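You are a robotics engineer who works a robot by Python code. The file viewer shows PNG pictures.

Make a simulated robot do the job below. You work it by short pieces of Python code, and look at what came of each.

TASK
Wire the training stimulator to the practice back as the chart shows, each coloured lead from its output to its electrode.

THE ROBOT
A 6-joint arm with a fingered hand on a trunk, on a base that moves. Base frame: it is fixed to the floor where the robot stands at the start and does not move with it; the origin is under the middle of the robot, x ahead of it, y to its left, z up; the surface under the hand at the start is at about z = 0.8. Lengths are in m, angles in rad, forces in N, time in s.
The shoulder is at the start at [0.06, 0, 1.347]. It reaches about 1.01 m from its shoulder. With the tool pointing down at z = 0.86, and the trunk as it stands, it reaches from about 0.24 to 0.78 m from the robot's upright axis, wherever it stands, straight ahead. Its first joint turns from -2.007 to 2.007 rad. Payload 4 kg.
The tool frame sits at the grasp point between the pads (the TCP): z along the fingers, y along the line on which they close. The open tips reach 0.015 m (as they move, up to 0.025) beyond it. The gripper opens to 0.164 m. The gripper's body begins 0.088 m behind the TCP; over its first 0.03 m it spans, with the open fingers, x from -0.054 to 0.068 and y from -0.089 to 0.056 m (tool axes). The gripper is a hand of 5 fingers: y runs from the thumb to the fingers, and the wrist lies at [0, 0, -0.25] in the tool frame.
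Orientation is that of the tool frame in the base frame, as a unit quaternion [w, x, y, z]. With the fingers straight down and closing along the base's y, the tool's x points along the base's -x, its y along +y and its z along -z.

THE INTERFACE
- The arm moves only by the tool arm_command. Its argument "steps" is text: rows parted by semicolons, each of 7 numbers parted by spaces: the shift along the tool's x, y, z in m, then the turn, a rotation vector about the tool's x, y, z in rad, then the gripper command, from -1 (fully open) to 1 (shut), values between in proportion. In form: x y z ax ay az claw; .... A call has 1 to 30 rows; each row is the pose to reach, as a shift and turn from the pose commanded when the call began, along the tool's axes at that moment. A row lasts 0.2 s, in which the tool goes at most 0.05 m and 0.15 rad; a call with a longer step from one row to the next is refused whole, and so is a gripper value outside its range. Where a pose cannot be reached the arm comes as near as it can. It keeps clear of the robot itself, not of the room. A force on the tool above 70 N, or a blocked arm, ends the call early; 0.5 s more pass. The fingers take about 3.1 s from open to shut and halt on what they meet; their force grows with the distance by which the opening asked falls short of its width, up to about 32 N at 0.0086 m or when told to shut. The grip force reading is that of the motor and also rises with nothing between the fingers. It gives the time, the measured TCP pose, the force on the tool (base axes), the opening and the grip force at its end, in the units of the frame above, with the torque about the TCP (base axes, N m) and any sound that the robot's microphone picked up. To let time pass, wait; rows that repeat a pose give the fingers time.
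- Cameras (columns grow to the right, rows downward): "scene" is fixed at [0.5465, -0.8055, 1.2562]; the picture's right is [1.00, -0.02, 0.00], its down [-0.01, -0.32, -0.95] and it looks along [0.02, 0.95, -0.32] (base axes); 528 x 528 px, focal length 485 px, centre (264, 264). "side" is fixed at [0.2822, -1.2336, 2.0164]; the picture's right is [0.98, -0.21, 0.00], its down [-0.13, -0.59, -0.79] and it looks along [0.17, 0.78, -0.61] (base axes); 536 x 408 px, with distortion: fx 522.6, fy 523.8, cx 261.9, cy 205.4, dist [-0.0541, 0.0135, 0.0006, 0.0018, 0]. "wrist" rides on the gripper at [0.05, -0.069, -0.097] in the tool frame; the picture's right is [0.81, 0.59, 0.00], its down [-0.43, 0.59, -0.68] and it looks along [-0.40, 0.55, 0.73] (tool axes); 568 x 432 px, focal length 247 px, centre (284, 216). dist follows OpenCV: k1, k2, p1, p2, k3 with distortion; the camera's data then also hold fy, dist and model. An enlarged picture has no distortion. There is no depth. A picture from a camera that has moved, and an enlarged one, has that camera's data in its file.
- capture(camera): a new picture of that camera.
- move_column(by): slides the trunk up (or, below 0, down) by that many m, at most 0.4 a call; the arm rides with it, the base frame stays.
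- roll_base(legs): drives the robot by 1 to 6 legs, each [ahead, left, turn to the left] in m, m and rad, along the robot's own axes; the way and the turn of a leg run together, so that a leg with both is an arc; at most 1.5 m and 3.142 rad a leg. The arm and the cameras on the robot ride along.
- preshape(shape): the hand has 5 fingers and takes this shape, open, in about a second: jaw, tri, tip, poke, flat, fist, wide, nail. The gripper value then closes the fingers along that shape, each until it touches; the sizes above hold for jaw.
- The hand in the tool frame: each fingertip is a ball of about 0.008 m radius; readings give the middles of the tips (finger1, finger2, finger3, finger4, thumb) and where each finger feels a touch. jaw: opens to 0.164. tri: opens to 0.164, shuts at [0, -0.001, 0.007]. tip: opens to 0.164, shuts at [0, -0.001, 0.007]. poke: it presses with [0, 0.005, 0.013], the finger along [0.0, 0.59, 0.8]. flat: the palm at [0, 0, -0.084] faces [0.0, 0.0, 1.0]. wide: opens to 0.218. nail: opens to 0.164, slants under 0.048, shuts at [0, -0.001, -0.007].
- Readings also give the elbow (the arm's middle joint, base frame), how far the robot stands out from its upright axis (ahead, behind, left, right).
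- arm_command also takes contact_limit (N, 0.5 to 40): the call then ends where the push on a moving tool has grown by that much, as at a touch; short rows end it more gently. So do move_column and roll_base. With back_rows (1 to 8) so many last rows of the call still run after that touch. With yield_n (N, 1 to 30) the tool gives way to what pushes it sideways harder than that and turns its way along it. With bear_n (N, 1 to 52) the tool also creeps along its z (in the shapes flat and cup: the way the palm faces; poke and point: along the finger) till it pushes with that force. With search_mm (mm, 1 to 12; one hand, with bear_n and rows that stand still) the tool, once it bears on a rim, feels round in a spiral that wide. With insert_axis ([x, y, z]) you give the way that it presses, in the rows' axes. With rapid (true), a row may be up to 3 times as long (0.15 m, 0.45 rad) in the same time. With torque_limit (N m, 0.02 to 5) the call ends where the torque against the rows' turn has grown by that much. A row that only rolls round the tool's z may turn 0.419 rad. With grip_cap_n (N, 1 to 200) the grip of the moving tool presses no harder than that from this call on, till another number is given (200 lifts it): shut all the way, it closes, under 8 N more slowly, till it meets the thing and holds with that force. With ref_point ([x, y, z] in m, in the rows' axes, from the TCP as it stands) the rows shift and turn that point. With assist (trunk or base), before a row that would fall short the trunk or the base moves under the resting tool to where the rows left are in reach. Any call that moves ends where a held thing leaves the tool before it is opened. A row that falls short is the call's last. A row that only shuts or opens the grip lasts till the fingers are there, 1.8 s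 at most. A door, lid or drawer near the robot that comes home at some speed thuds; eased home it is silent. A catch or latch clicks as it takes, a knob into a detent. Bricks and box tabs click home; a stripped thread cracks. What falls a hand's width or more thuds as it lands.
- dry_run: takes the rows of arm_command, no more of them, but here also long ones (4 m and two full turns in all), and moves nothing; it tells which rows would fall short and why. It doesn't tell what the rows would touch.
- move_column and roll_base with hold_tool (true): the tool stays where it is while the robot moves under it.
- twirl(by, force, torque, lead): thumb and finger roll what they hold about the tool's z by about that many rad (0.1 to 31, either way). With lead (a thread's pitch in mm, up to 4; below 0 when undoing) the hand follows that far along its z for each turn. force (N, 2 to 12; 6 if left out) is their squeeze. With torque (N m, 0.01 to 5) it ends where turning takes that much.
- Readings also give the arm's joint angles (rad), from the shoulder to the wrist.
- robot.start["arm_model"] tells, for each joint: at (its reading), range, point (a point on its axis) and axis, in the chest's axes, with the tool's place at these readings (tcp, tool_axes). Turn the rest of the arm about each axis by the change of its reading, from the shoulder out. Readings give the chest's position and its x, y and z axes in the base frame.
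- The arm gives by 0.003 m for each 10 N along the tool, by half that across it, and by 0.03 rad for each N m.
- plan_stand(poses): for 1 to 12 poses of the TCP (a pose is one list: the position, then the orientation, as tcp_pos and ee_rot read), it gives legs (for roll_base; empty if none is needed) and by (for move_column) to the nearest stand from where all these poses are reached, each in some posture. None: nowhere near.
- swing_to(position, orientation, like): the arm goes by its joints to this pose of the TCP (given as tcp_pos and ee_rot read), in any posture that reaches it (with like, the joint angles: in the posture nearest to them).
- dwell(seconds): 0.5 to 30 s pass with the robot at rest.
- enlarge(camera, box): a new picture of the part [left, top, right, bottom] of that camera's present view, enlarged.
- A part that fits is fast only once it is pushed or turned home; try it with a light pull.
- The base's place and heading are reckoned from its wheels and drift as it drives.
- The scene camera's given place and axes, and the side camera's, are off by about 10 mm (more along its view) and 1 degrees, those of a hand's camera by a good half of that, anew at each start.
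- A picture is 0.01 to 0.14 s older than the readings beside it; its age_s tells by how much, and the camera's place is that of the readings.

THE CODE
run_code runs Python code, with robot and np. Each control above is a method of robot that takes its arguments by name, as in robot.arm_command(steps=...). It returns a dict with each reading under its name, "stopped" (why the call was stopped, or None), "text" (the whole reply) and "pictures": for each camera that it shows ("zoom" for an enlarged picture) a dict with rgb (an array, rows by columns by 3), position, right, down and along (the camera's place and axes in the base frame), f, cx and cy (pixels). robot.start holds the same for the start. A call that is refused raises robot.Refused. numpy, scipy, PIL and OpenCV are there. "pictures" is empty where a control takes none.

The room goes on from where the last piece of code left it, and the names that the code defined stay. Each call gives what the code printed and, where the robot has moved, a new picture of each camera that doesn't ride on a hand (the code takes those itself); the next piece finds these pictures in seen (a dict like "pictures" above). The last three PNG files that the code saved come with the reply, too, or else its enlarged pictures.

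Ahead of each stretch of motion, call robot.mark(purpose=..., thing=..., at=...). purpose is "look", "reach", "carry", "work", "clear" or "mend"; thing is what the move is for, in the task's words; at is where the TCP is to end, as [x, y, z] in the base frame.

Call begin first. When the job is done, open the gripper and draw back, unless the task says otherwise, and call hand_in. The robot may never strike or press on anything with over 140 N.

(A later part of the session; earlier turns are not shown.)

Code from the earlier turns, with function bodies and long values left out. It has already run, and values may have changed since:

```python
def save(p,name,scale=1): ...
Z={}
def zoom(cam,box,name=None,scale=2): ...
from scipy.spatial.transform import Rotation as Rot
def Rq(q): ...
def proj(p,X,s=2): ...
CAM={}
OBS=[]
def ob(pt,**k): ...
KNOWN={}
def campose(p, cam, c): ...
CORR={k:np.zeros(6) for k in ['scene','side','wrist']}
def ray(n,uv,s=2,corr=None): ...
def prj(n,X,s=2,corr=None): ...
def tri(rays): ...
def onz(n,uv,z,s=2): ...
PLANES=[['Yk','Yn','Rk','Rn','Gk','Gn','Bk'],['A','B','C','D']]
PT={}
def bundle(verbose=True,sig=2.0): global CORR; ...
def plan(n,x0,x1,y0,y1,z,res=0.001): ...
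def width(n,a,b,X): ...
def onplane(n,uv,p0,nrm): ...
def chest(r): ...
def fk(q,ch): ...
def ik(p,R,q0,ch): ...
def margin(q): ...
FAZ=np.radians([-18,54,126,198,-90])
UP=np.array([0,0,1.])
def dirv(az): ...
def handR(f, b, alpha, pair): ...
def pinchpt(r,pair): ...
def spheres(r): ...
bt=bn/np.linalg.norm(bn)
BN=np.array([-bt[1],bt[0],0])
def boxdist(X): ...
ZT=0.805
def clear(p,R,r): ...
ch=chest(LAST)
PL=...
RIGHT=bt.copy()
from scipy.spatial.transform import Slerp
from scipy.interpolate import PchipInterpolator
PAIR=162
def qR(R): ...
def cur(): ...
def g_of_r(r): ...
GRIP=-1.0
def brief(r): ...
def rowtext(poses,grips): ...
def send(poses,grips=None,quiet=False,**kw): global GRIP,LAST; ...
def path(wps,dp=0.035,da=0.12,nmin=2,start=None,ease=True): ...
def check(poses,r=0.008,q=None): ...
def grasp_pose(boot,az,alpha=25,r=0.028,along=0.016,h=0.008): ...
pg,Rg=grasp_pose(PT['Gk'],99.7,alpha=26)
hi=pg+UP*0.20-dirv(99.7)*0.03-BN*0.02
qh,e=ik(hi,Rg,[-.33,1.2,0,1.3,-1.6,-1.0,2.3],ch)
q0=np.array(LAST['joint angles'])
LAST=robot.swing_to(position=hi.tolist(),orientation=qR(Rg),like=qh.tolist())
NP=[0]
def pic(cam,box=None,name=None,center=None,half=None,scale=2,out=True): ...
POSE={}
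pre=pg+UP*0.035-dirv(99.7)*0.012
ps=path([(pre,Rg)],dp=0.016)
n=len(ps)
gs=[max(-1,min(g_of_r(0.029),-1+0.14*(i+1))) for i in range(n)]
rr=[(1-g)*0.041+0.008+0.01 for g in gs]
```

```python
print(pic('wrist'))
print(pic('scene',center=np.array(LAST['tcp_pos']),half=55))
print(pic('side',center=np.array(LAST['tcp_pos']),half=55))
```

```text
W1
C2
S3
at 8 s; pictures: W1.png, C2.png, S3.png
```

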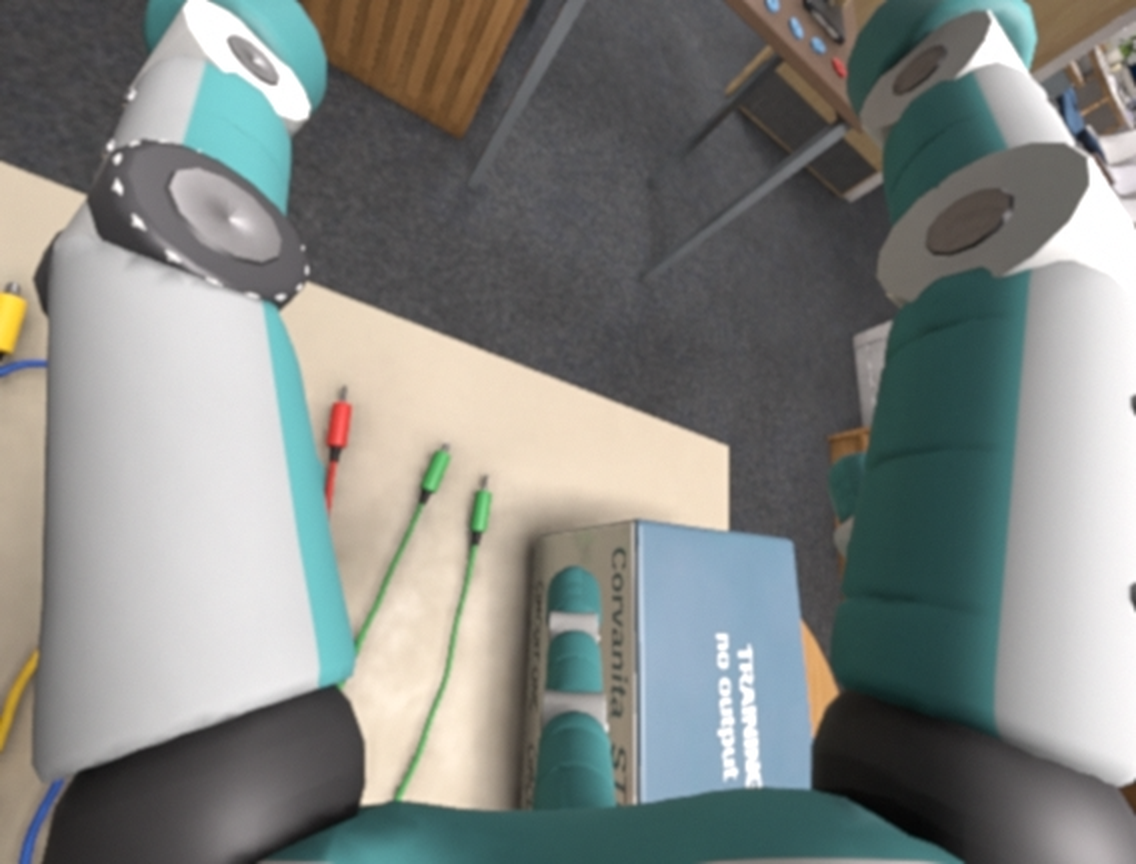

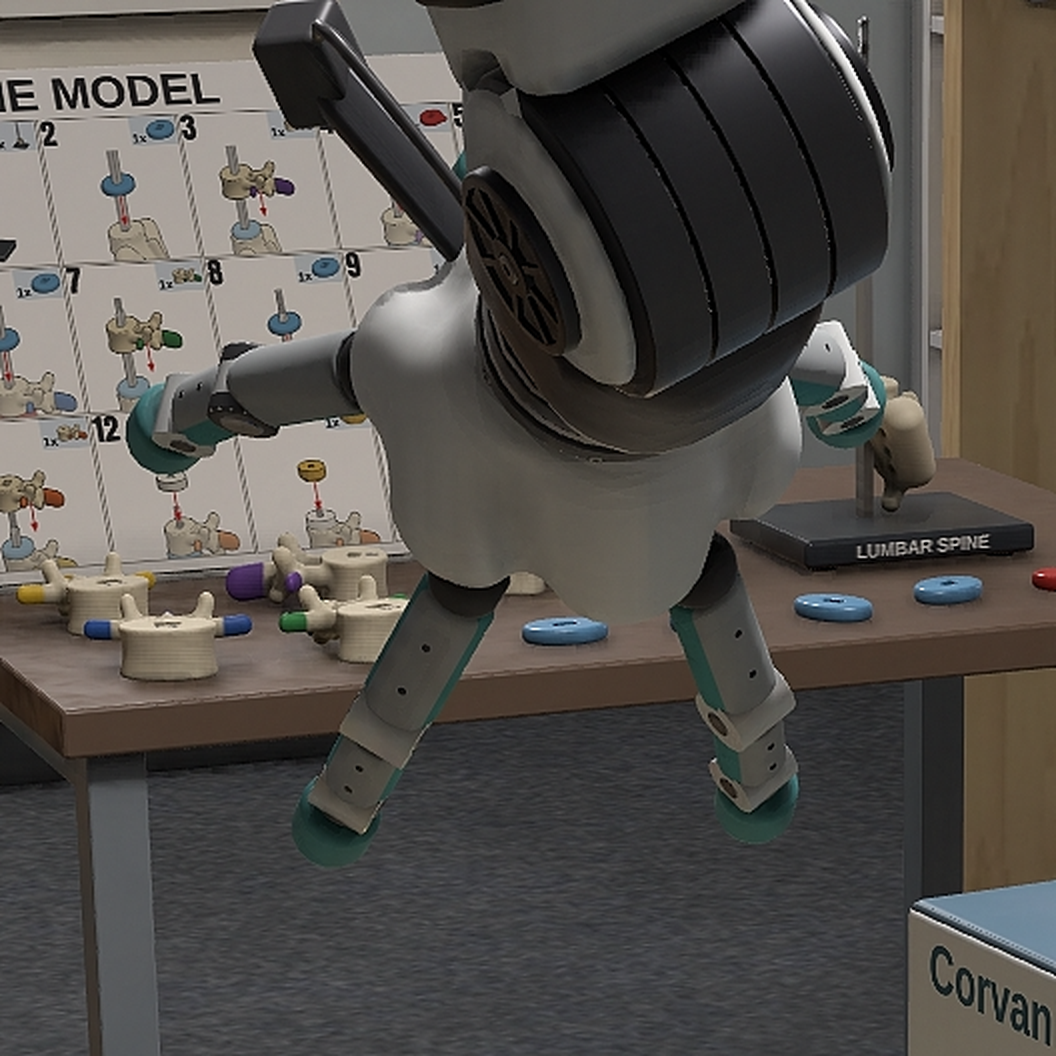

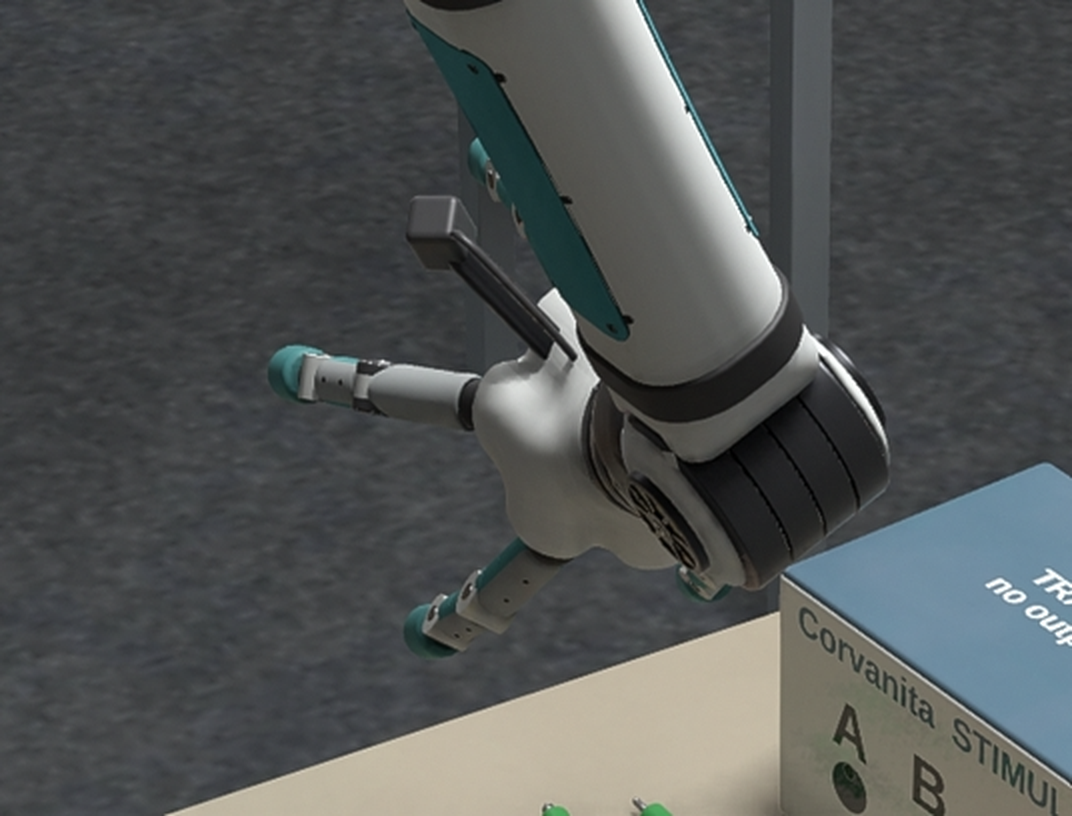

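```python
n=pic('wrist',box=[150,180,330,290]); print(n)
for k in ['Gk','Gn','Rn','boxTL']: print(k,prj(n,PT[k]).round(0))
```

```text
W4
Gk [401. 552.]
Gn [568. 681.]
Rn [126. 427.]
boxTL [1067.  608.]
at 8 s; pictures: W4.png
```

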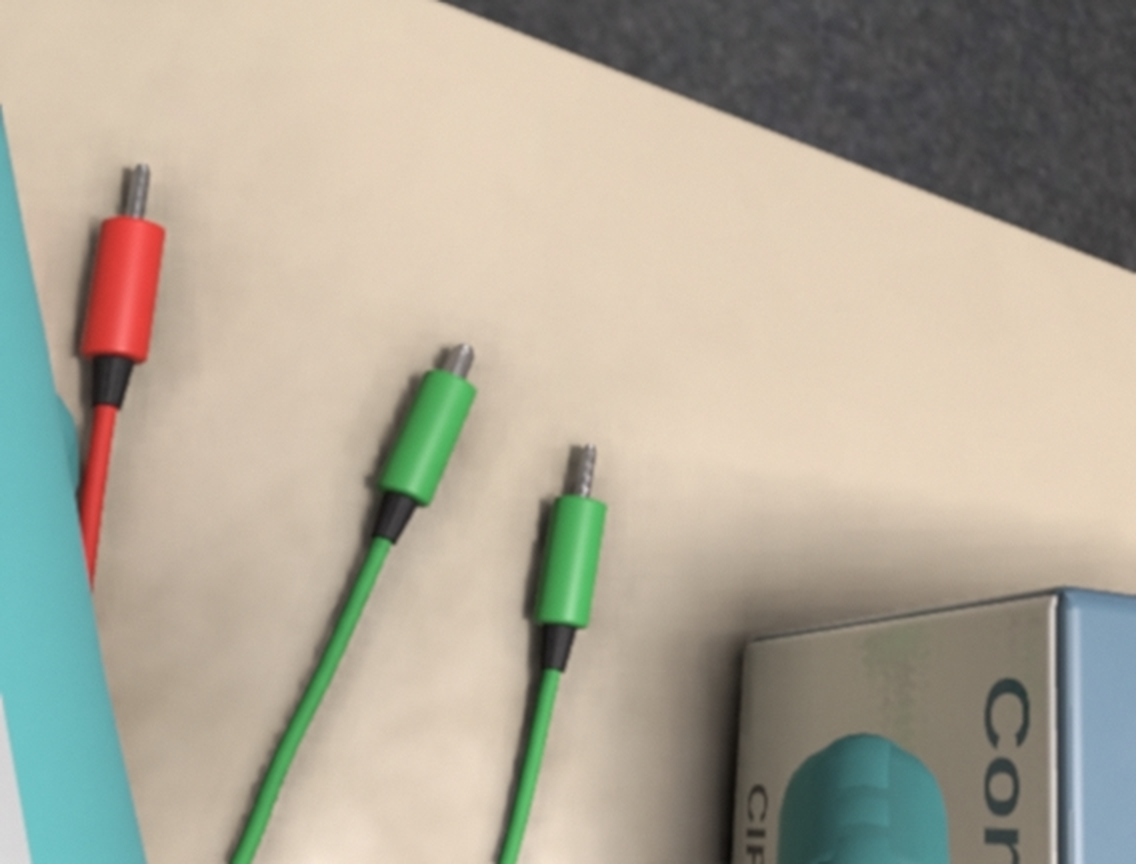

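```python
ob('Gk',W4=(383,539)); ob('Gn',W4=(553,670)); ob('Rn',W4=(106,405)); ob('boxTL',W4=(1056,596))
def tipsw(r): return np.array(r['tcp_pos'])+np.array(r['fingertips'])@Rq(r['ee_rot']).T
tw=tipsw(LAST); zz=Rq(LAST['ee_rot'])[:,2]
print(prj('C2',tw-zz*0.003).round(0),prj('S3',tw-zz*0.003).round(0))
for i,u,v in [(3,(336,823),(432,630)),(2,(757,802),None),(4,(169,428),(296,373)),(1,(843,405),None)]:
    KNOWN['t1_%d'%i]=(tw[i]-zz*0.003,0.0012); ob('t1_%d'%i,C2=u)
    if v: ob('t1_%d'%i,S3=v)
bundle()
```

```text
[[493. 187.]
 [846. 415.]
 [754. 804.]
 [334. 828.]
 [170. 441.]] [[498. 162.]
 [745. 293.]
 [702. 575.]
 [432. 631.]
 [298. 375.]]
scene [0.0006 0.0099 0.0092 0.0136 0.0143 0.0119]
side [ 0.0022  0.0095  0.0109 -0.0046  0.0005 -0.0137]
wrist [-0.0025  0.0001  0.0029  0.0143 -0.0024 -0.0067]
A [0.6418 0.3643 0.856 ] [1.  2.2 1.3] [('c3', [-1, 0]), ('s3', [1, -1])]
B [0.6633 0.3202 0.856 ] [1.1 2.1 1.3] [('c3', [-1, 0]), ('s3', [1, -1])]
Bk [0.5312 0.0327 0.8093] [1.5 1.9 1.4] [('s2', [0, 0]), ('c4', [1, 0])]
C [0.6846 0.2759 0.856 ] [1.2 2.1 1.3] [('c3', [-1, 0]), ('s3', [1, 0])]
D [0.706 0.231 0.856] [1.3 2.2 1.4] [('c3', [0, 0]), ('s3', [0, 0])]
Gk [0.5389 0.385  0.8091] [0.9 1.2 1.2] [('s1', [-1, 0]), ('c2', [0, -1]), ('w1', [1, -2]), ('s3', [1, 2]), ('W4', [1, -1])]
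Gn [0.5849 0.3805 0.8094] [1.  1.2 1.2] [('c2', [0, 0]), ('w1', [-1, 0]), ('s3', [0, 0]), ('W4', [0, -1])]
Rk [0.4513 0.3611 0.8091] [0.8 1.3 1.3] [('s1', [-1, 0]), ('c1', [0, 0]), ('w1', [-1, 0])]
Rn [0.4795 0.3776 0.8089] [0.8 1.3 1.2] [('s1', [-1, 0]), ('c1', [0, -1]), ('w1', [0, 0]), ('W4', [1, 3])]
Yk [0.3319 0.3266 0.8097] [1.  1.7 1.3] [('s1', [-1, 0]), ('c1', [1, 1])]
Yn [0.3717 0.3446 0.8095] [0.9 1.7 1.3] [('s1', [0, -1]), ('c1', [0, 1])]
boxBR [0.7283 0.1925 0.8086] [1.5 2.8 1.9] [('c3', [1, 0]), ('s3', [-1, 0])]
boxTL [0.6234 0.4092 0.9229] [0.9 1.7 1. ] [('c3', [0, 0]), ('side0', [0, 0]), ('W4', [-1, 0])]
boxTLb [0.7437 0.4662 0.9256] [1.7 7.  2.1] [('c3', [0, 0]), ('side0', [-1, 0])]
boxTR [0.7281 0.1922 0.9224] [1.4 2.6 1.5] [('c3', [-1, 0]), ('s3', [1, 0])]
e1 [ 0.7086 -0.0919  0.8849] [2.2 4.2 2.8] [('c4', [0, 0]), ('s4', [0, 0])]
e2 [ 0.7478 -0.1996  0.8848] [2.8 4.6 3.4] [('c4', [0, 0]), ('s4', [0, 0])]
e3 [ 0.6206 -0.1246  0.8852] [2.1 4.1 2.9] [('c4', [0, 0]), ('s4', [0, 0])]
e4 [ 0.6598 -0.2316  0.8844] [2.5 4.6 3.5] [('c4', [0, 0]), ('s4', [0, 0])]
e5 [ 0.5324 -0.1564  0.8848] [2.  4.  2.9] [('c4', [0, 0]), ('s4', [0, 0])]
e6 [ 0.5715 -0.2645  0.8851] [2.4 4.5 3.5] [('c4', [0, 0]), ('s4', [0, 0])]
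t0_0 [0.3242 0.4089 1.1698] [0.8 1.2 0.8] [('c5', [0, -1]), ('s5', [0, 1])]
t0_1 [0.3572 0.5094 1.1697] [0.8 1.3 0.8] [('c5', [1, 0]), ('s5', [-1, 0])]
t0_2 [0.464  0.5097 1.1696] [0.7 1.3 0.7] [('c5', [0, -1]), ('s5', [0, 1])]
t0_3 [0.4965 0.4089 1.1696] [0.6 1.3 0.7] [('c5', [1, -1]), ('s5', [-2, 2])]
t0_4 [0.4109 0.3464 1.1695] [0.7 1.2 0.7] [('c5', [0, -1]), ('s5', [0, 1])]
t1_1 [0.6047 0.3937 1.0606] [0.7 1.2 0.7] [('C2', [0, 1])]
t1_2 [0.5802 0.3443 0.9688] [0.7 1.2 0.8] [('C2', [0, 0])]
t1_3 [0.4752 0.3259 0.9693] [0.6 1.1 0.8] [('C2', [-1, 0]), ('S3', [1, 0])]
t1_4 [0.4348 0.3649 1.0609] [0.6 1.1 0.7] [('C2', [-1, 3]), ('S3', [2, -2])]
at 8 s; pictures: none, as the robot has not moved
```

```python
ZT=0.803; zc=0.809
def plug_from(n,boot,tip,z=None):
    a=onz(n,boot,z or zc); b=onz(n,tip,z or zc); d=b-a; return a,np.degrees(np.arctan2(d[1],d[0])),np.linalg.norm(d)
print(plug_from('W4',(383,539),(466,346)),plug_from('w1',(404,558),(574,710)),plug_from('W4',(553,670),(588,445)))
AZ=100
pg,Rg=grasp_pose(PT['Gk'],AZ,alpha=26,r=0.029)
pre=pg+UP*0.03-dirv(AZ)*0.006
ps=path([(pre,Rg)],dp=0.015); n=len(ps)
gs=[max(-1,min(g_of_r(0.029),-1+0.135*(i+1))) for i in range(n)]
check(ps,[(1-g)*0.041+0.018 for g in gs]); print(np.round(gs,2))
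send(ps,gs)
print(LAST['text'])
pic('wrist'); pic('scene',center=PT['Gk']+UP*0.02,half=44); pic('side',center=PT['Gk']+UP*0.02,half=44)
```

```text
(array([0.53875752, 0.38478323, 0.809     ]), np.float64(99.26388201511689), np.float64(0.046494172901750265)) (array([0.53929153, 0.38515323, 0.809     ]), np.float64(99.93647434730448), np.float64(0.04543470611292698)) (array([0.58521494, 0.38048795, 0.809     ]), np.float64(111.36138457918791), np.float64(0.05074123750763658))
rows 12 joint margin 0.30 max step 0.05 err 0.0000 box 0.0203 table 0.0233 [-0.33  1.5   0.    1.26 -1.61 -1.09  2.32]
[-0.86 -0.73 -0.6  -0.46 -0.32 -0.19 -0.05  0.08  0.22  0.35  0.49  0.49]
stopped: None {'time': 10.5, 'tcp_pos': [0.5374, 0.3988, 0.8667], 'ft_force': [-0.4, -0.2, 0.7], 'wrist_torque': [0.01, 0.0, 0.04], 'finger_gap': 0.0444, 'grip_force': 0.1, 'joint angles': [-0.33, 1.491, 0.0, 1.26, -1.618, -1.098, 2.325]}
  tips [[0.0258, -0.0072, 0.006], [0.0157, 0.0217, 0.0051], [-0.0163, 0.021, 0.0051], [-0.0265, -0.0081, 0.0037], [0.0001, -0.028, 0.0049]] {"joints allow a turn about the tool's z of": [0.698, -5.236]}
time: 10.5
tcp_pos: [0.5374, 0.3988, 0.8667]
ee_rot: [-0.456, 0.64, 0.557, 0.27]
ft_force: [-0.4, -0.2, 0.7]
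wrist_torque: [0.01, 0.0, 0.04]
finger_gap: 0.0444
grip_force: 0.1
shape: jaw
fingertips: [[0.0258, -0.0072, 0.006], [0.0157, 0.0217, 0.0051], [-0.0163, 0.021, 0.0051], [-0.0265, -0.0081, 0.0037], [0.0001, -0.028, 0.0049]]
joint angles: [-0.33, 1.491, 0.0, 1.26, -1.618, -1.098, 2.325]
elbow: [0.3961, 0.116, 1.3371]
joints allow a turn about the tool's z of: [0.698, -5.236]
trunk travel left (down, up): [-0.875, 0.115]
robot x, y, heading: [0.0007, 0.0031, 0.001]
stands out: [0.636, 0.308, 0.426, 0.308]
chest position: [0.0043, 0.0029, 1.3475]
chest axes: [[1.0, 0.0, -0.002], [0.0, 1.0, -0.0018], [0.002, 0.0018, 1.0]]
at 10 s; pictures: scene, side, W5.png, C6.png, S7.png
```

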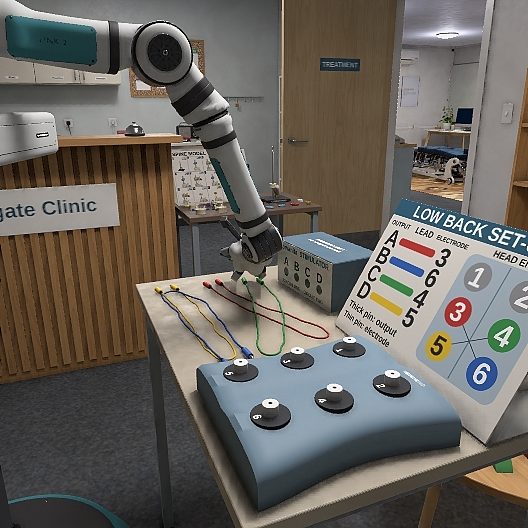

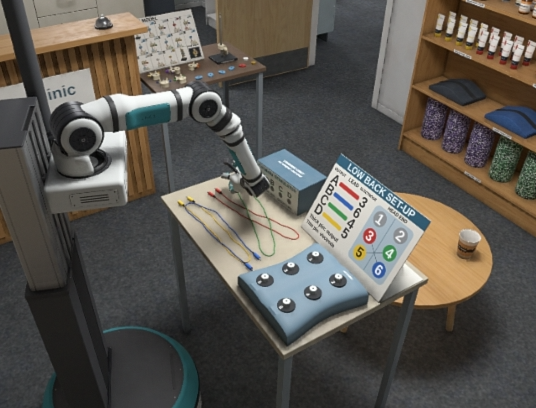

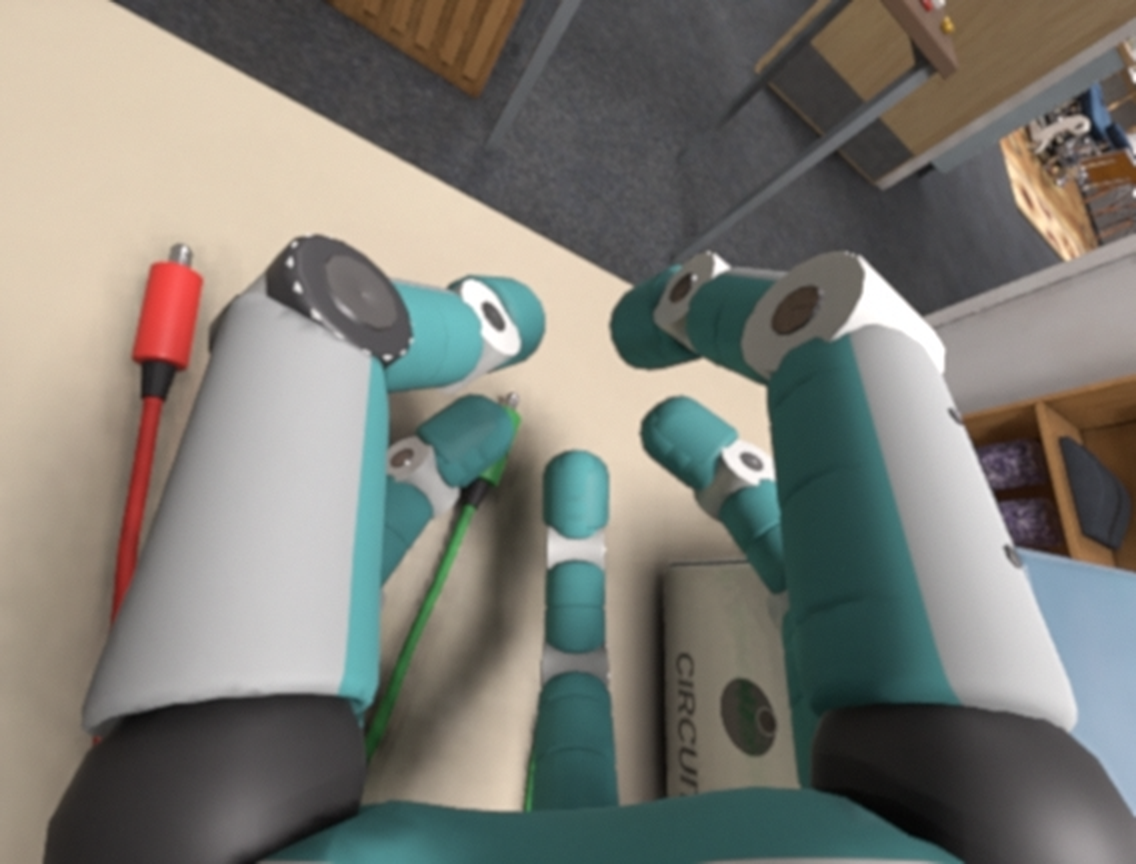

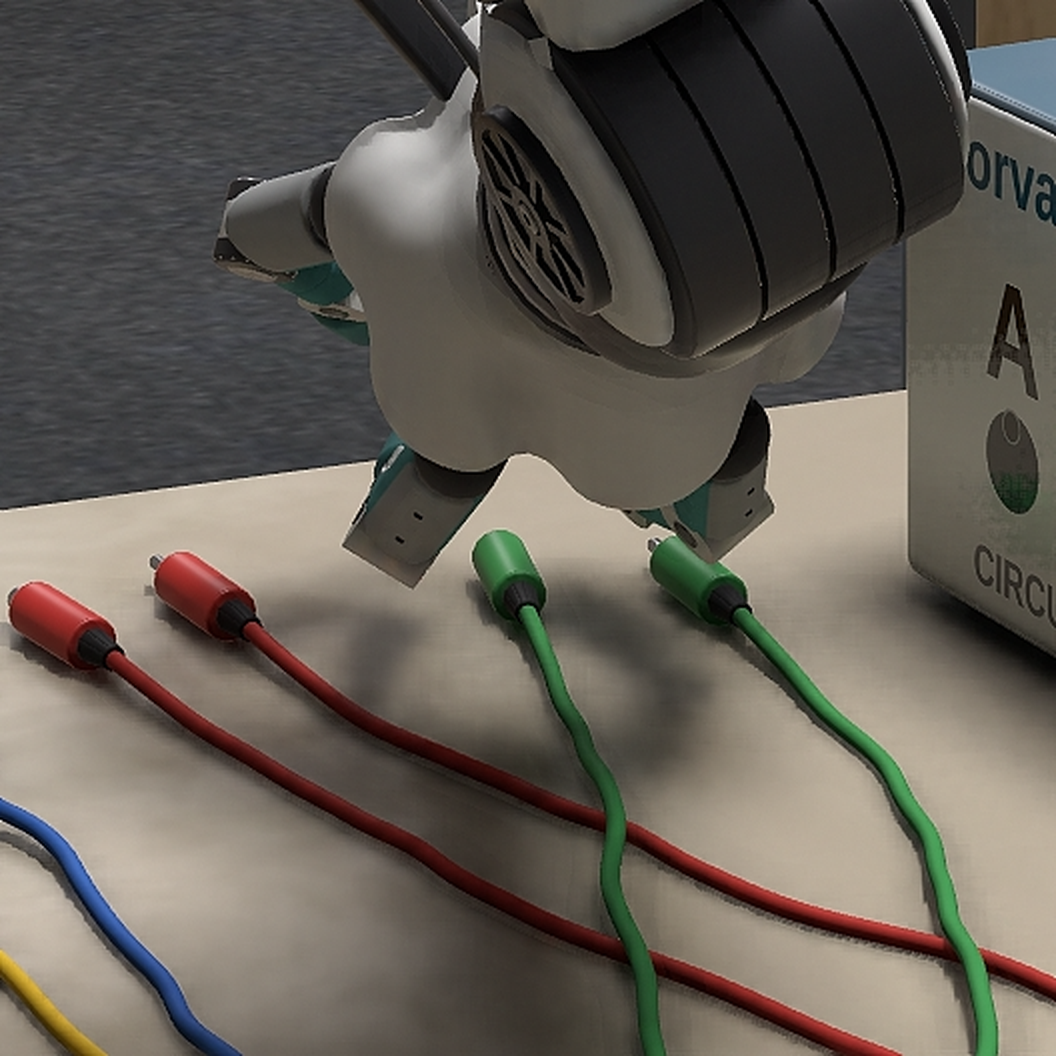

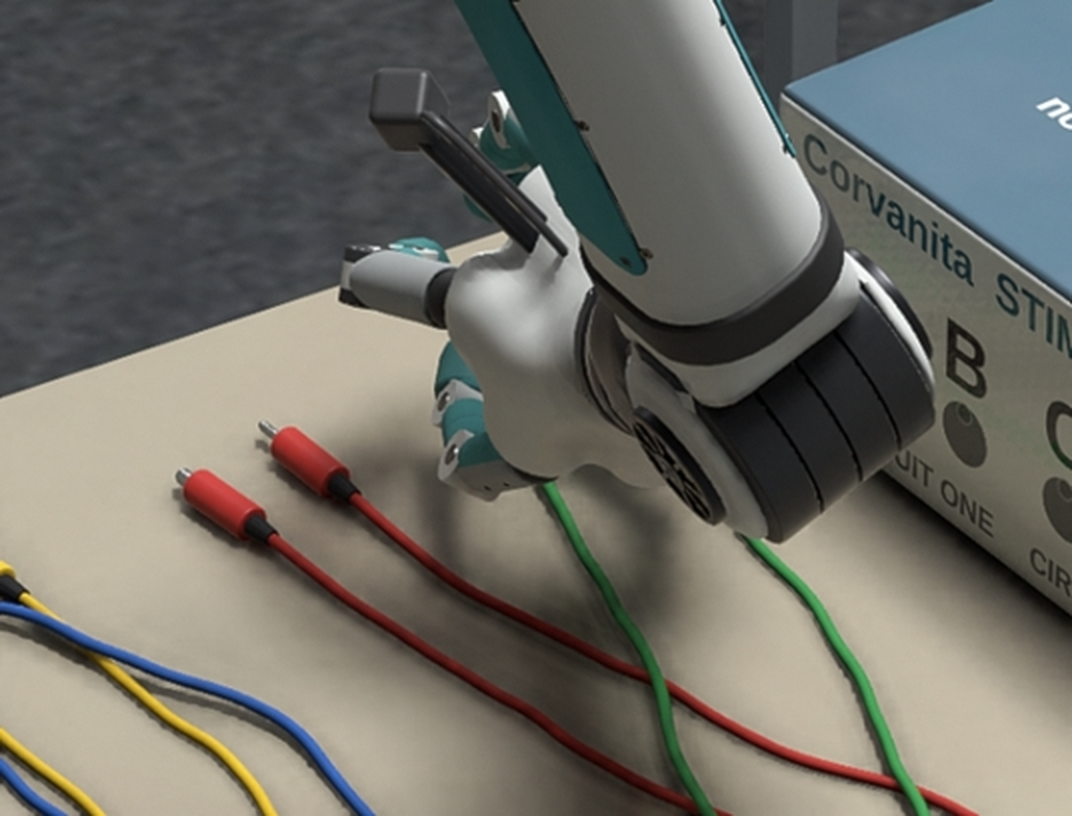

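```python
tp,Rt=cur()
def fing(n,uv,i,off):
    e=Rt@np.array([np.cos(FAZ[i]),np.sin(FAZ[i]),0]); t=np.cross(Rt[:,2],e)
    X=onplane(n,uv,tp+t*off,t)-tp; return round(X@e,4),round(X@Rt[:,2],4)
print('thumb mid',fing('W5',(358,290),4,.011),'dist',fing('W5',(492,315),4,.009))
print('f1 mid',fing('W5',(797,308),0,-.010),'dist',fing('W5',(683,287),0,-.008))
print('f4 mid',fing('S7',(453,456),3,.010),'dist',fing('S7',(447,403),3,.008))
print(prj('W5',tipsw(LAST)).round(0))
for k in ['Gk','Rk','A']: print(k,prj('W5',PT[k]).round(0))
n=pic('wrist',box=[190,160,380,304]); print(n)
print(prj(n,tipsw(LAST)).round(0),prj(n,PT['Gk']))
n=pic('wrist',box=[320,290,440,381]); print(n,prj(n,PT['A']))
```

```text
thumb mid (np.float64(0.0614), np.float64(-0.0413)) dist (np.float64(0.0412), np.float64(-0.0147))
f1 mid (np.float64(0.0569), np.float64(-0.0368)) dist (np.float64(0.0426), np.float64(-0.0043))
f4 mid (np.float64(0.0565), np.float64(-0.0392)) dist (np.float64(0.0423), np.float64(-0.0061))
[[655. 341.]
 [675. 437.]
 [576. 482.]
 [483. 441.]
 [511. 336.]]
Gk [474. 504.]
Rk [150. 397.]
A [776. 730.]
W8
[[821.  63.]
 [881. 351.]
 [586. 486.]
 [307. 363.]
 [393.  49.]] [280.05410543 552.86965947]
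W9 [642.89105102 712.10570605]
at 10 s; pictures: W8.png, W9.png
```

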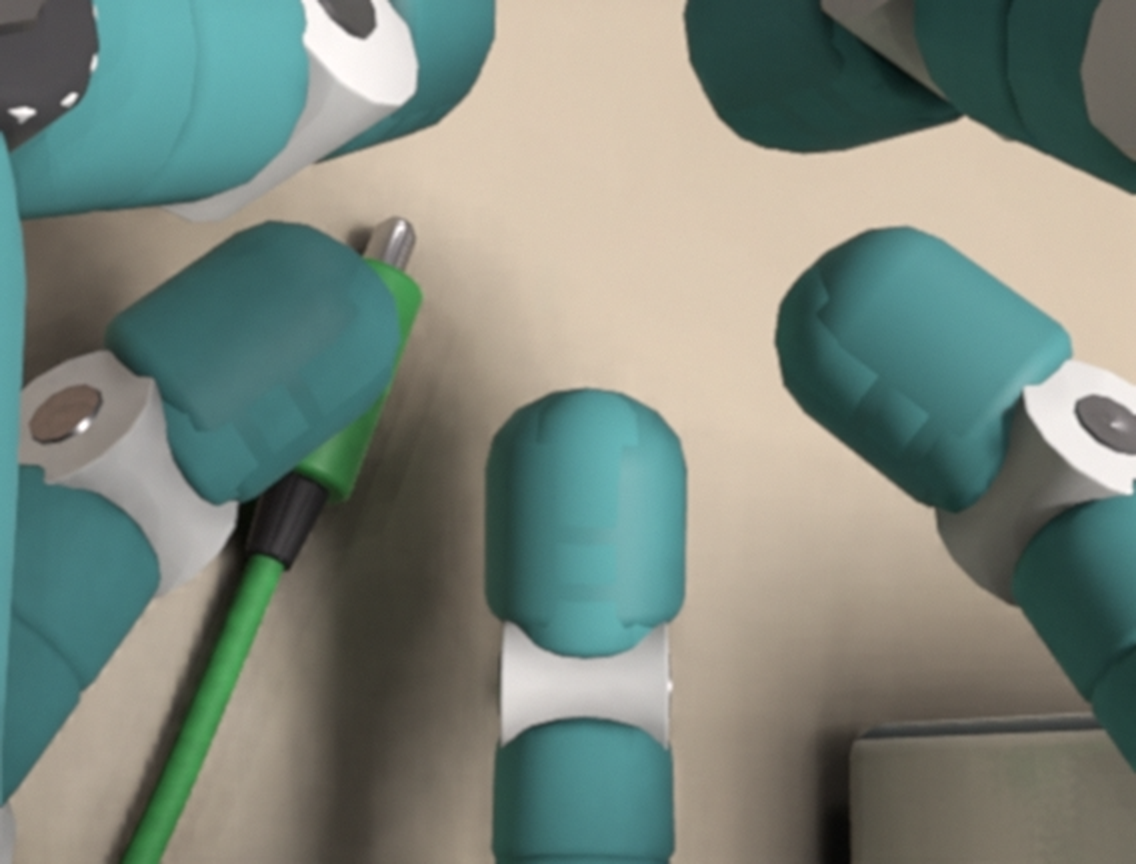

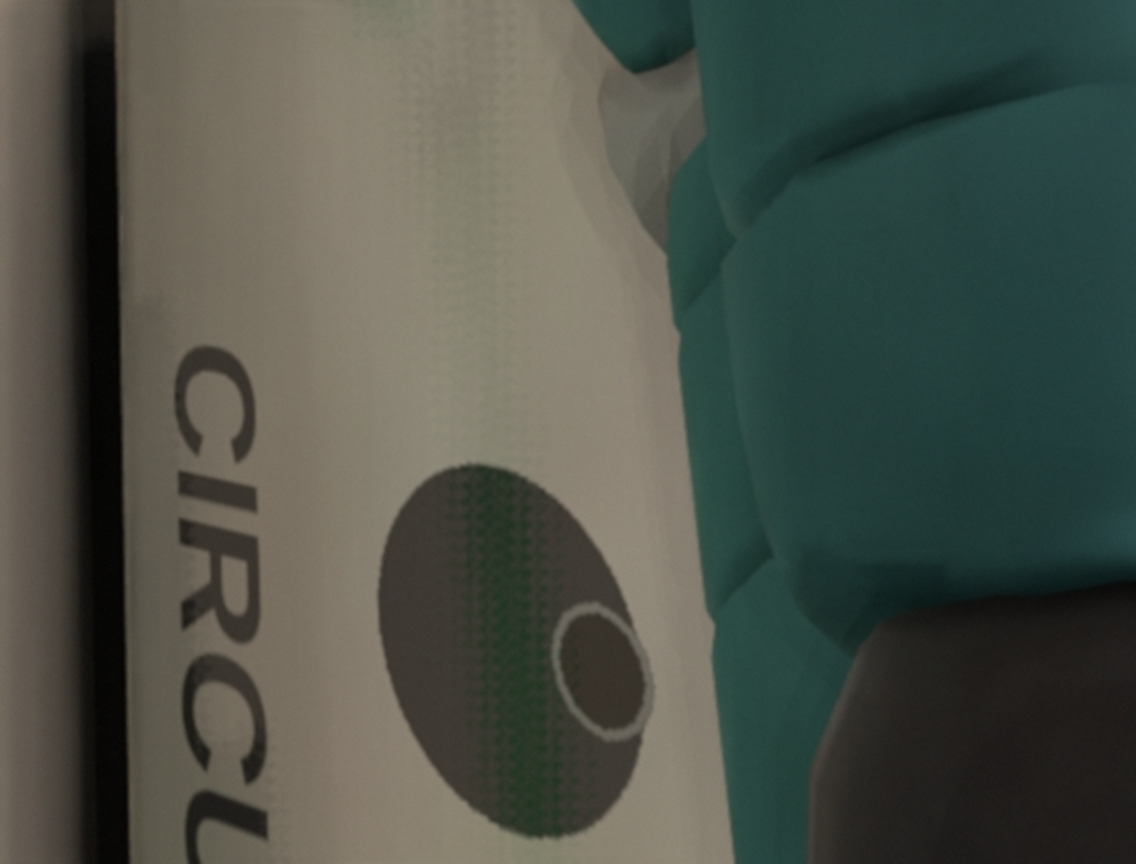

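```python
ob('Gk',W8=(266,561)); ob('A',W9=(603,671)); ob('Rk',W5=(153,399))
ob('Gkt',W8=(399,222),W4=(466,348),w1=(574,710)); PLANES[0].append('Gkt')
bundle(False)
for c in CORR: print(c,CORR[c].round(4))
for k in ['Gk','Gkt','Gn','A','B','C','D','Rk']: print(k,PT[k].round(4),[(o[1],(prj(o[1],PT[k])-o[2]).round(0).astype(int).tolist()) for o in OBS if o[0]==k])
print(prj('W8',tipsw(LAST)).round(0))
print('f4 dist',fing('W8',(67,414),3,.008),fing('W8',(67,414),3,-.008),'f2 dist',fing('W8',(1112,424),1,.008),fing('W8',(1112,424),1,-.008))
print('thumb mid',fing('W5',(358,290),4,.011),'dist',fing('W5',(492,315),4,.009))
print('f1 mid',fing('W5',(797,308),0,-.010),'dist',fing('W5',(683,287),0,-.008))
print('f4 mid',fing('S7',(453,456),3,.010),'dist',fing('S7',(447,403),3,.008))
print('tri f4 dist',Rt.T@(tri([ray('S7',(447,403)),ray('W8',(67,414))])-tp))
pic('side',center=tipsw(LAST)[3]-Rt[:,2]*0.02,half=22)
```

```text
scene [0.0007 0.0105 0.0064 0.0136 0.0142 0.0128]
side [ 0.0026  0.0094  0.0069 -0.005   0.0003 -0.0131]
wrist [-0.0001 -0.001   0.0014  0.0101 -0.0083 -0.0047]
Gk [0.5388 0.3845 0.8087] [('s1', [0, 0]), ('c2', [0, -1]), ('w1', [0, -3]), ('s3', [1, 2]), ('W4', [1, 0]), ('W8', [1, -1])]
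Gkt [0.5313 0.4299 0.8087] [('W8', [1, 0]), ('W4', [-1, 0]), ('w1', [1, 0])]
Gn [0.5851 0.38   0.8089] [('c2', [0, 0]), ('w1', [0, 0]), ('s3', [1, 0]), ('W4', [-1, -1])]
A [0.6423 0.3662 0.8545] [('c3', [-1, 1]), ('s3', [0, -2]), ('W9', [0, 0])]
B [0.6638 0.3208 0.855 ] [('c3', [-1, 1]), ('s3', [1, -1])]
C [0.6851 0.2763 0.8549] [('c3', [-1, 0]), ('s3', [1, -1])]
D [0.7065 0.2313 0.8549] [('c3', [0, 0]), ('s3', [0, 0])]
Rk [0.4511 0.3614 0.8083] [('s1', [-1, -1]), ('c1', [0, 0]), ('w1', [-1, 1]), ('W5', [-2, 1])]
[[797.  75.]
 [860. 357.]
 [571. 490.]
 [293. 370.]
 [373.  62.]]
f4 dist (np.float64(0.0435), np.float64(-0.0052)) (np.float64(0.0588), np.float64(0.0146)) f2 dist (np.float64(0.0608), np.float64(0.0145)) (np.float64(0.0447), np.float64(-0.0054))
thumb mid (np.float64(0.0611), np.float64(-0.0377)) dist (np.float64(0.0396), np.float64(-0.01))
f1 mid (np.float64(0.0594), np.float64(-0.0382)) dist (np.float64(0.0451), np.float64(-0.0062))
f4 mid (np.float64(0.0569), np.float64(-0.0397)) dist (np.float64(0.0428), np.float64(-0.0066))
tri f4 dist [-0.03838958 -0.02094102 -0.0057565 ]
at 10 s; pictures: S10.png
```

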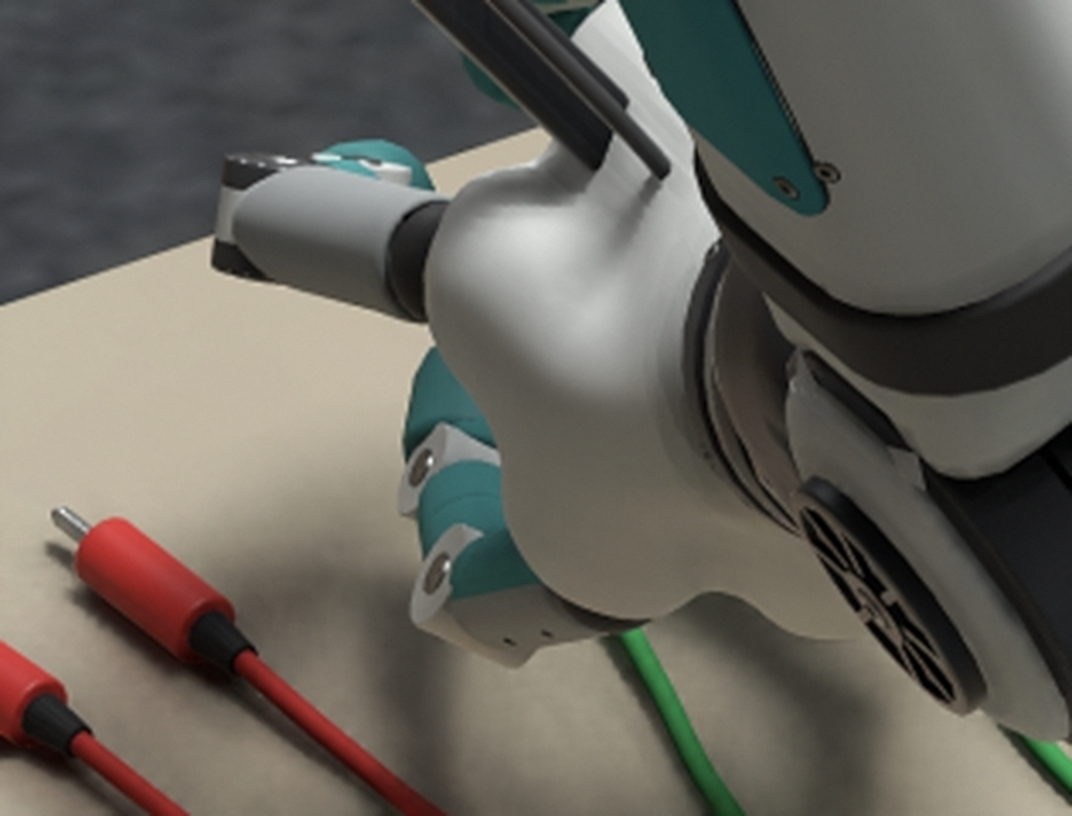

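```python
from scipy.optimize import brentq
def finger2d(r,z=None):
    z=(0.005 if 0.015<r<0.06 else 0.0068) if z is None else z
    B=np.array([0.048,-0.0885]); L=[0.050,0.034,0.0205]; T=np.array([r,z]); D=np.linalg.norm(T-B)
    def chain(q): return np.cumsum([[L[i]*np.sin(a),L[i]*np.cos(a)] for i,a in enumerate([0,-q,-1.8*q])],0)
    q=brentq(lambda q:np.linalg.norm(chain(q)[-1])-D,0,1.5) if D<sum(L) else 0
    c=chain(q); a=np.arctan2(*(T-B))-np.arctan2(*c[-1]); M=np.array([[np.cos(a),np.sin(a)],[-np.sin(a),np.cos(a)]])
    return np.vstack([B,B+c@M.T])
print(finger2d(0.027).round(4),finger2d(0.09).round(4),finger2d(0.008).round(4))
def spheres(r):
    S=[]; rs=[r]*5 if np.isscalar(r) else r
    for az,r in zip(FAZ,rs):
        e=np.array([np.cos(az),np.sin(az),0]); J=finger2d(r)
        for i,rad in enumerate([.0115,.0105,.009]):
            for t in np.linspace(0,1,4)[:3 if i else 4]:
                c=J[i]+(J[i+1]-J[i])*t; S.append([*(e*c[0]+[0,0,c[1]]),rad])
        S.append([*(e*r+[0,0,J[3,1]]),.008]); S.append([*(e*.038+[0,0,-.1]),.019])
    for z,rad in [(-.13,.045),(-.16,.036),(-.19,.04),(-.22,.045),(-.25,.055)]: S.append([0,0,z,rad])
    S.append([.054,-.074,-.103,.019])
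    return np.array(S)
def pinchpt(r,pair): return np.array([r*np.cos(np.radians(36))*np.cos(np.radians(pair)),r*np.cos(np.radians(36))*np.sin(np.radians(pair)),0.005])
d=PT['Gkt']-PT['Gk']; AZ=np.degrees(np.arctan2(d[1],d[0])); ZT=0.8027; zc=0.8087
p1,Rg=grasp_pose(PT['Gk'],AZ,alpha=41,r=0.027,along=0.0135,h=0.020)
p2,_=grasp_pose(PT['Gk'],AZ,alpha=41,r=0.027,along=0.0135,h=0.006)
print(AZ,clear(p2,Rg,0.027))
ps=path([(p1,Rg)],dp=0.01,da=0.08); check(ps,0.027)
robot.mark(purpose='reach',thing='green lead, thick plug',at=p2.round(3).tolist())
send(ps)
n=pic('wrist',box=[190,140,380,284]); print(prj(n,tipsw(LAST)).round(0),prj(n,PT['Gk']),prj(n,PT['Gkt']))
pic('scene',center=PT['Gk']+UP*0.01,half=30)
```

```text
[[ 0.048  -0.0885]
 [ 0.0564 -0.0392]
 [ 0.0428 -0.0081]
 [ 0.027   0.005 ]] [[ 0.048  -0.0885]
 [ 0.0717 -0.0445]
 [ 0.0843 -0.0129]
 [ 0.09    0.0068]] [[ 0.048  -0.0885]
 [ 0.0354 -0.0401]
 [ 0.0201 -0.0097]
 [ 0.008   0.0068]]
99.37153538199942 (np.float64(0.0204), [0.033, 0.046, -0.039], np.float64(-0.0041))
rows 4 joint margin 0.39 max step 0.07 err 0.0000 box 0.0204 table 0.0099 [-0.42  1.42  0.    1.32 -1.69 -0.83  2.43]
stopped: None {'time': 11.8, 'tcp_pos': [0.5345, 0.4095, 0.8421], 'ft_force': [-0.4, 0.1, -0.5], 'wrist_torque': [0.0, 0.0, 0.01], 'finger_gap': 0.0425, 'grip_force': 0.1, 'joint angles': [-0.414, 1.412, 0.0, 1.328, -1.674, -0.829, 2.417]}
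  tips [[0.0279, -0.0088, 0.0071], [0.0169, 0.0237, 0.0055], [-0.0178, 0.0228, 0.0057], [-0.0269, -0.0098, 0.0062], [-0.0004, -0.0292, 0.0068]] {"joints allow a turn about the tool's z of": [0.524, -5.411]}
[[805. 159.]
 [878. 479.]
 [569. 617.]
 [284. 459.]
 [362. 161.]] [341.06468188 671.40605644] [517.42034726 278.99968887]
at 12 s; pictures: scene, side, W11.png, C12.png
```

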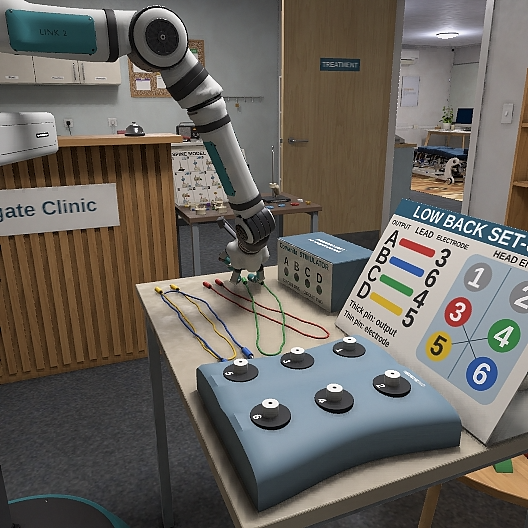

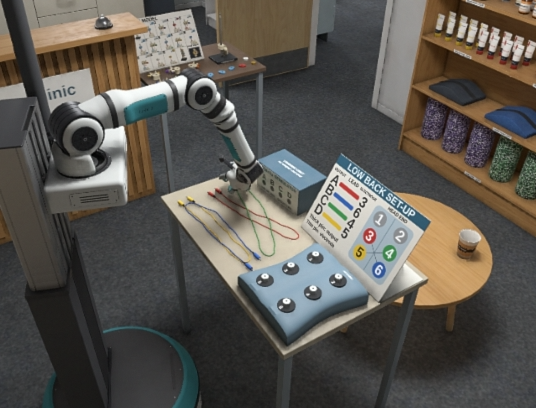

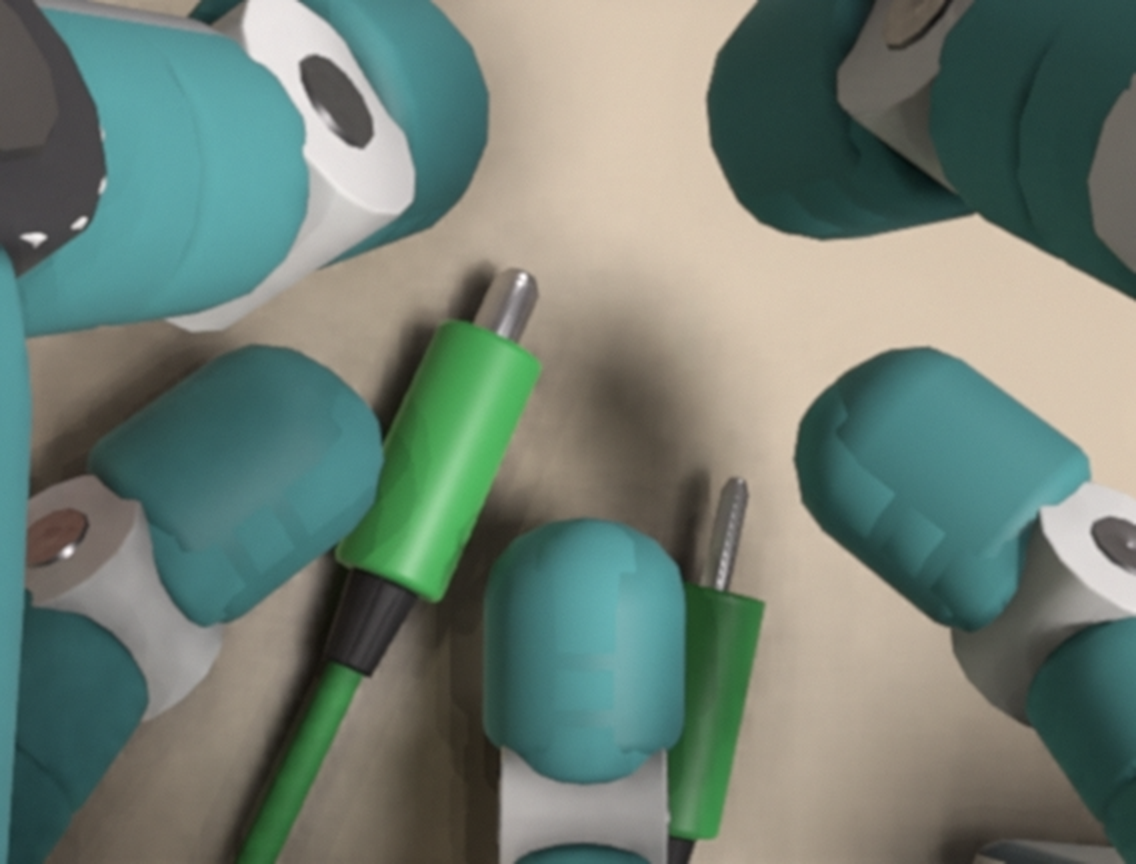

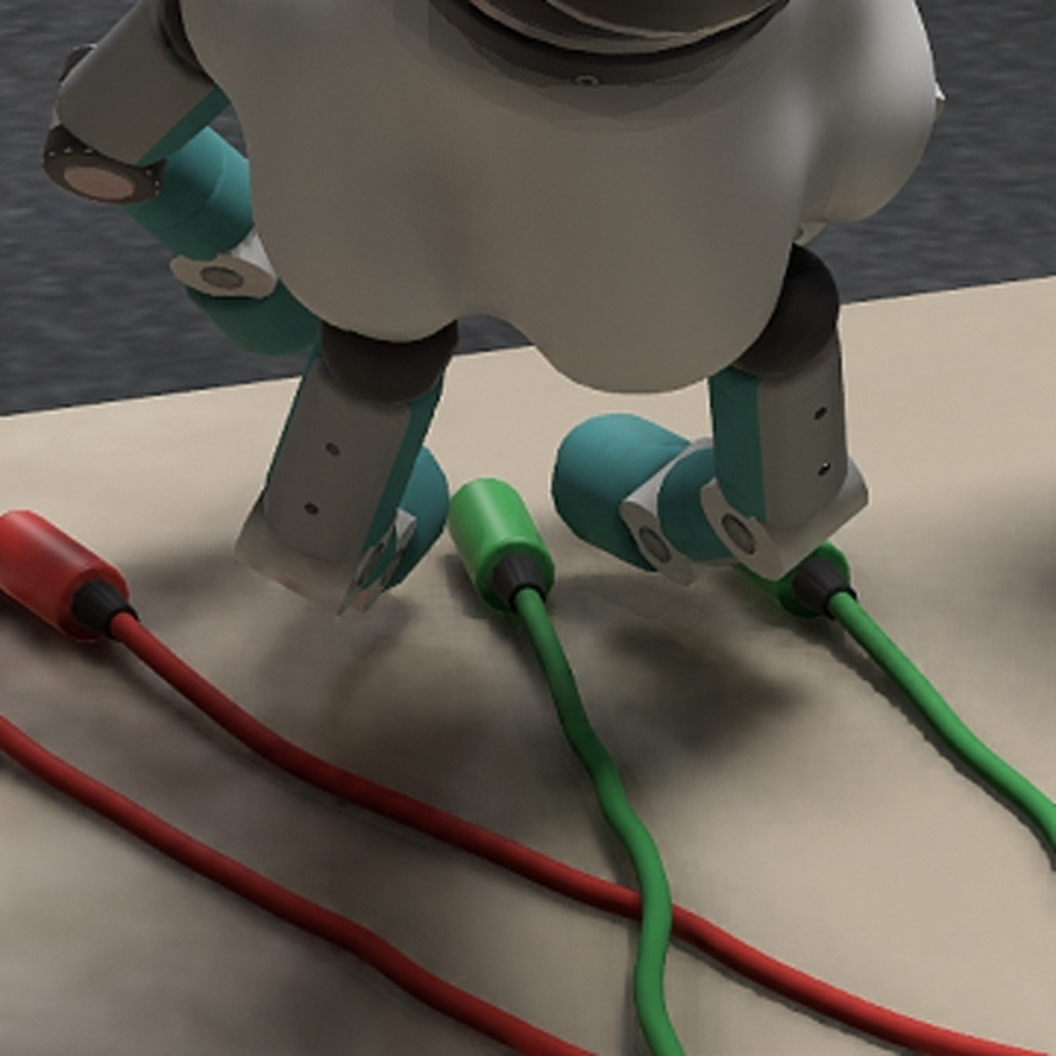

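```python
ob('Gk',W11=(346,668)); ob('Gkt',W11=(520,274)); ob('Gnt',W11=(738,480),W4=(588,446),w1=(459,793)); PLANES[0].append('Gnt')
bundle(False); print({k:PT[k].round(4) for k in ['Gk','Gkt','Gn','Gnt']})
p2,_=grasp_pose(PT['Gk'],AZ,alpha=41,r=0.029,along=0.013,h=0.006)
ps=path([(p2,Rg)],dp=0.002,ease=False)
send(ps,contact_limit=3)
print(LAST['text']); print(tipsw(LAST).round(4))
n=pic('wrist',box=[190,140,380,284])
pic('scene',center=PT['Gk']+UP*0.01,half=30)
```

```text
{'Gk': array([0.539 , 0.3849, 0.8077]), 'Gkt': array([0.5314, 0.4305, 0.8078]), 'Gn': array([0.5853, 0.3804, 0.8079]), 'Gnt': array([0.5672, 0.4281, 0.8079])}
stopped: stopped in row 7: the force on the tool changed by as much as was asked; the commanded pose now lies on the row's line, as far along as the tool got {'time': 13.9, 'tcp_pos': [0.5352, 0.4071, 0.8313], 'ft_force': [-0.4, -0.1, 0.3], 'wrist_torque': [0.01, 0.04, 0.01], 'finger_gap': 0.0418, 'grip_force': 0.1, 'joint angles': [-0.408, 1.443, 0.0, 1.292, -1.693, -0.833, 2.424]}
  tips [[0.0279, -0.0088, 0.0071], [0.0169, 0.0237, 0.0055], [-0.0173, 0.0231, 0.0068], [-0.0275, -0.0083, 0.0072], [-0.0004, -0.0292, 0.0068]] {'touch': [None, None, None, [-0.0491, -0.0116, -0.0013], None], "joints allow a turn about the tool's z of": [0.524, -5.411], 'stopped in row 7': "the force on the tool changed by as much as was asked; the commanded pose now lies on the row's line, as far along as the tool got"}
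time: 13.9
tcp_pos: [0.5352, 0.4071, 0.8313]
ee_rot: [-0.356, 0.688, 0.595, 0.216]
ft_force: [-0.4, -0.1, 0.3]
wrist_torque: [0.01, 0.04, 0.01]
finger_gap: 0.0418
grip_force: 0.1
shape: jaw
fingertips: [[0.0279, -0.0088, 0.0071], [0.0169, 0.0237, 0.0055], [-0.0173, 0.0231, 0.0068], [-0.0275, -0.0083, 0.0072], [-0.0004, -0.0292, 0.0068]]
touch: [-, -, -, [-0.0491, -0.0116, -0.0013], -]
joint angles: [-0.408, 1.443, 0.0, 1.292, -1.693, -0.833, 2.424]
elbow: [0.3856, 0.143, 1.3525]
joints allow a turn about the tool's z of: [0.524, -5.411]
trunk travel left (down, up): [-0.875, 0.115]
robot x, y, heading: [0.0007, 0.0031, 0.001]
stands out: [0.627, 0.308, 0.444, 0.308]
chest position: [0.0026, 0.0025, 1.3474]
chest axes: [[1.0, 0.0, -0.0019], [0.0, 1.0, -0.0019], [0.0019, 0.0019, 1.0]]
stopped in row 7: the force on the tool changed by as much as was asked; the commanded pose now lies on the row's line, as far along as the tool got
[[0.5313 0.4313 0.8488]
 [0.5609 0.4215 0.8344]
 [0.5533 0.3998 0.809 ]
 [0.5207 0.3945 0.8087]
 [0.5059 0.4131 0.8334]]
at 14 s; pictures: scene, side, W13.png, C14.png
```

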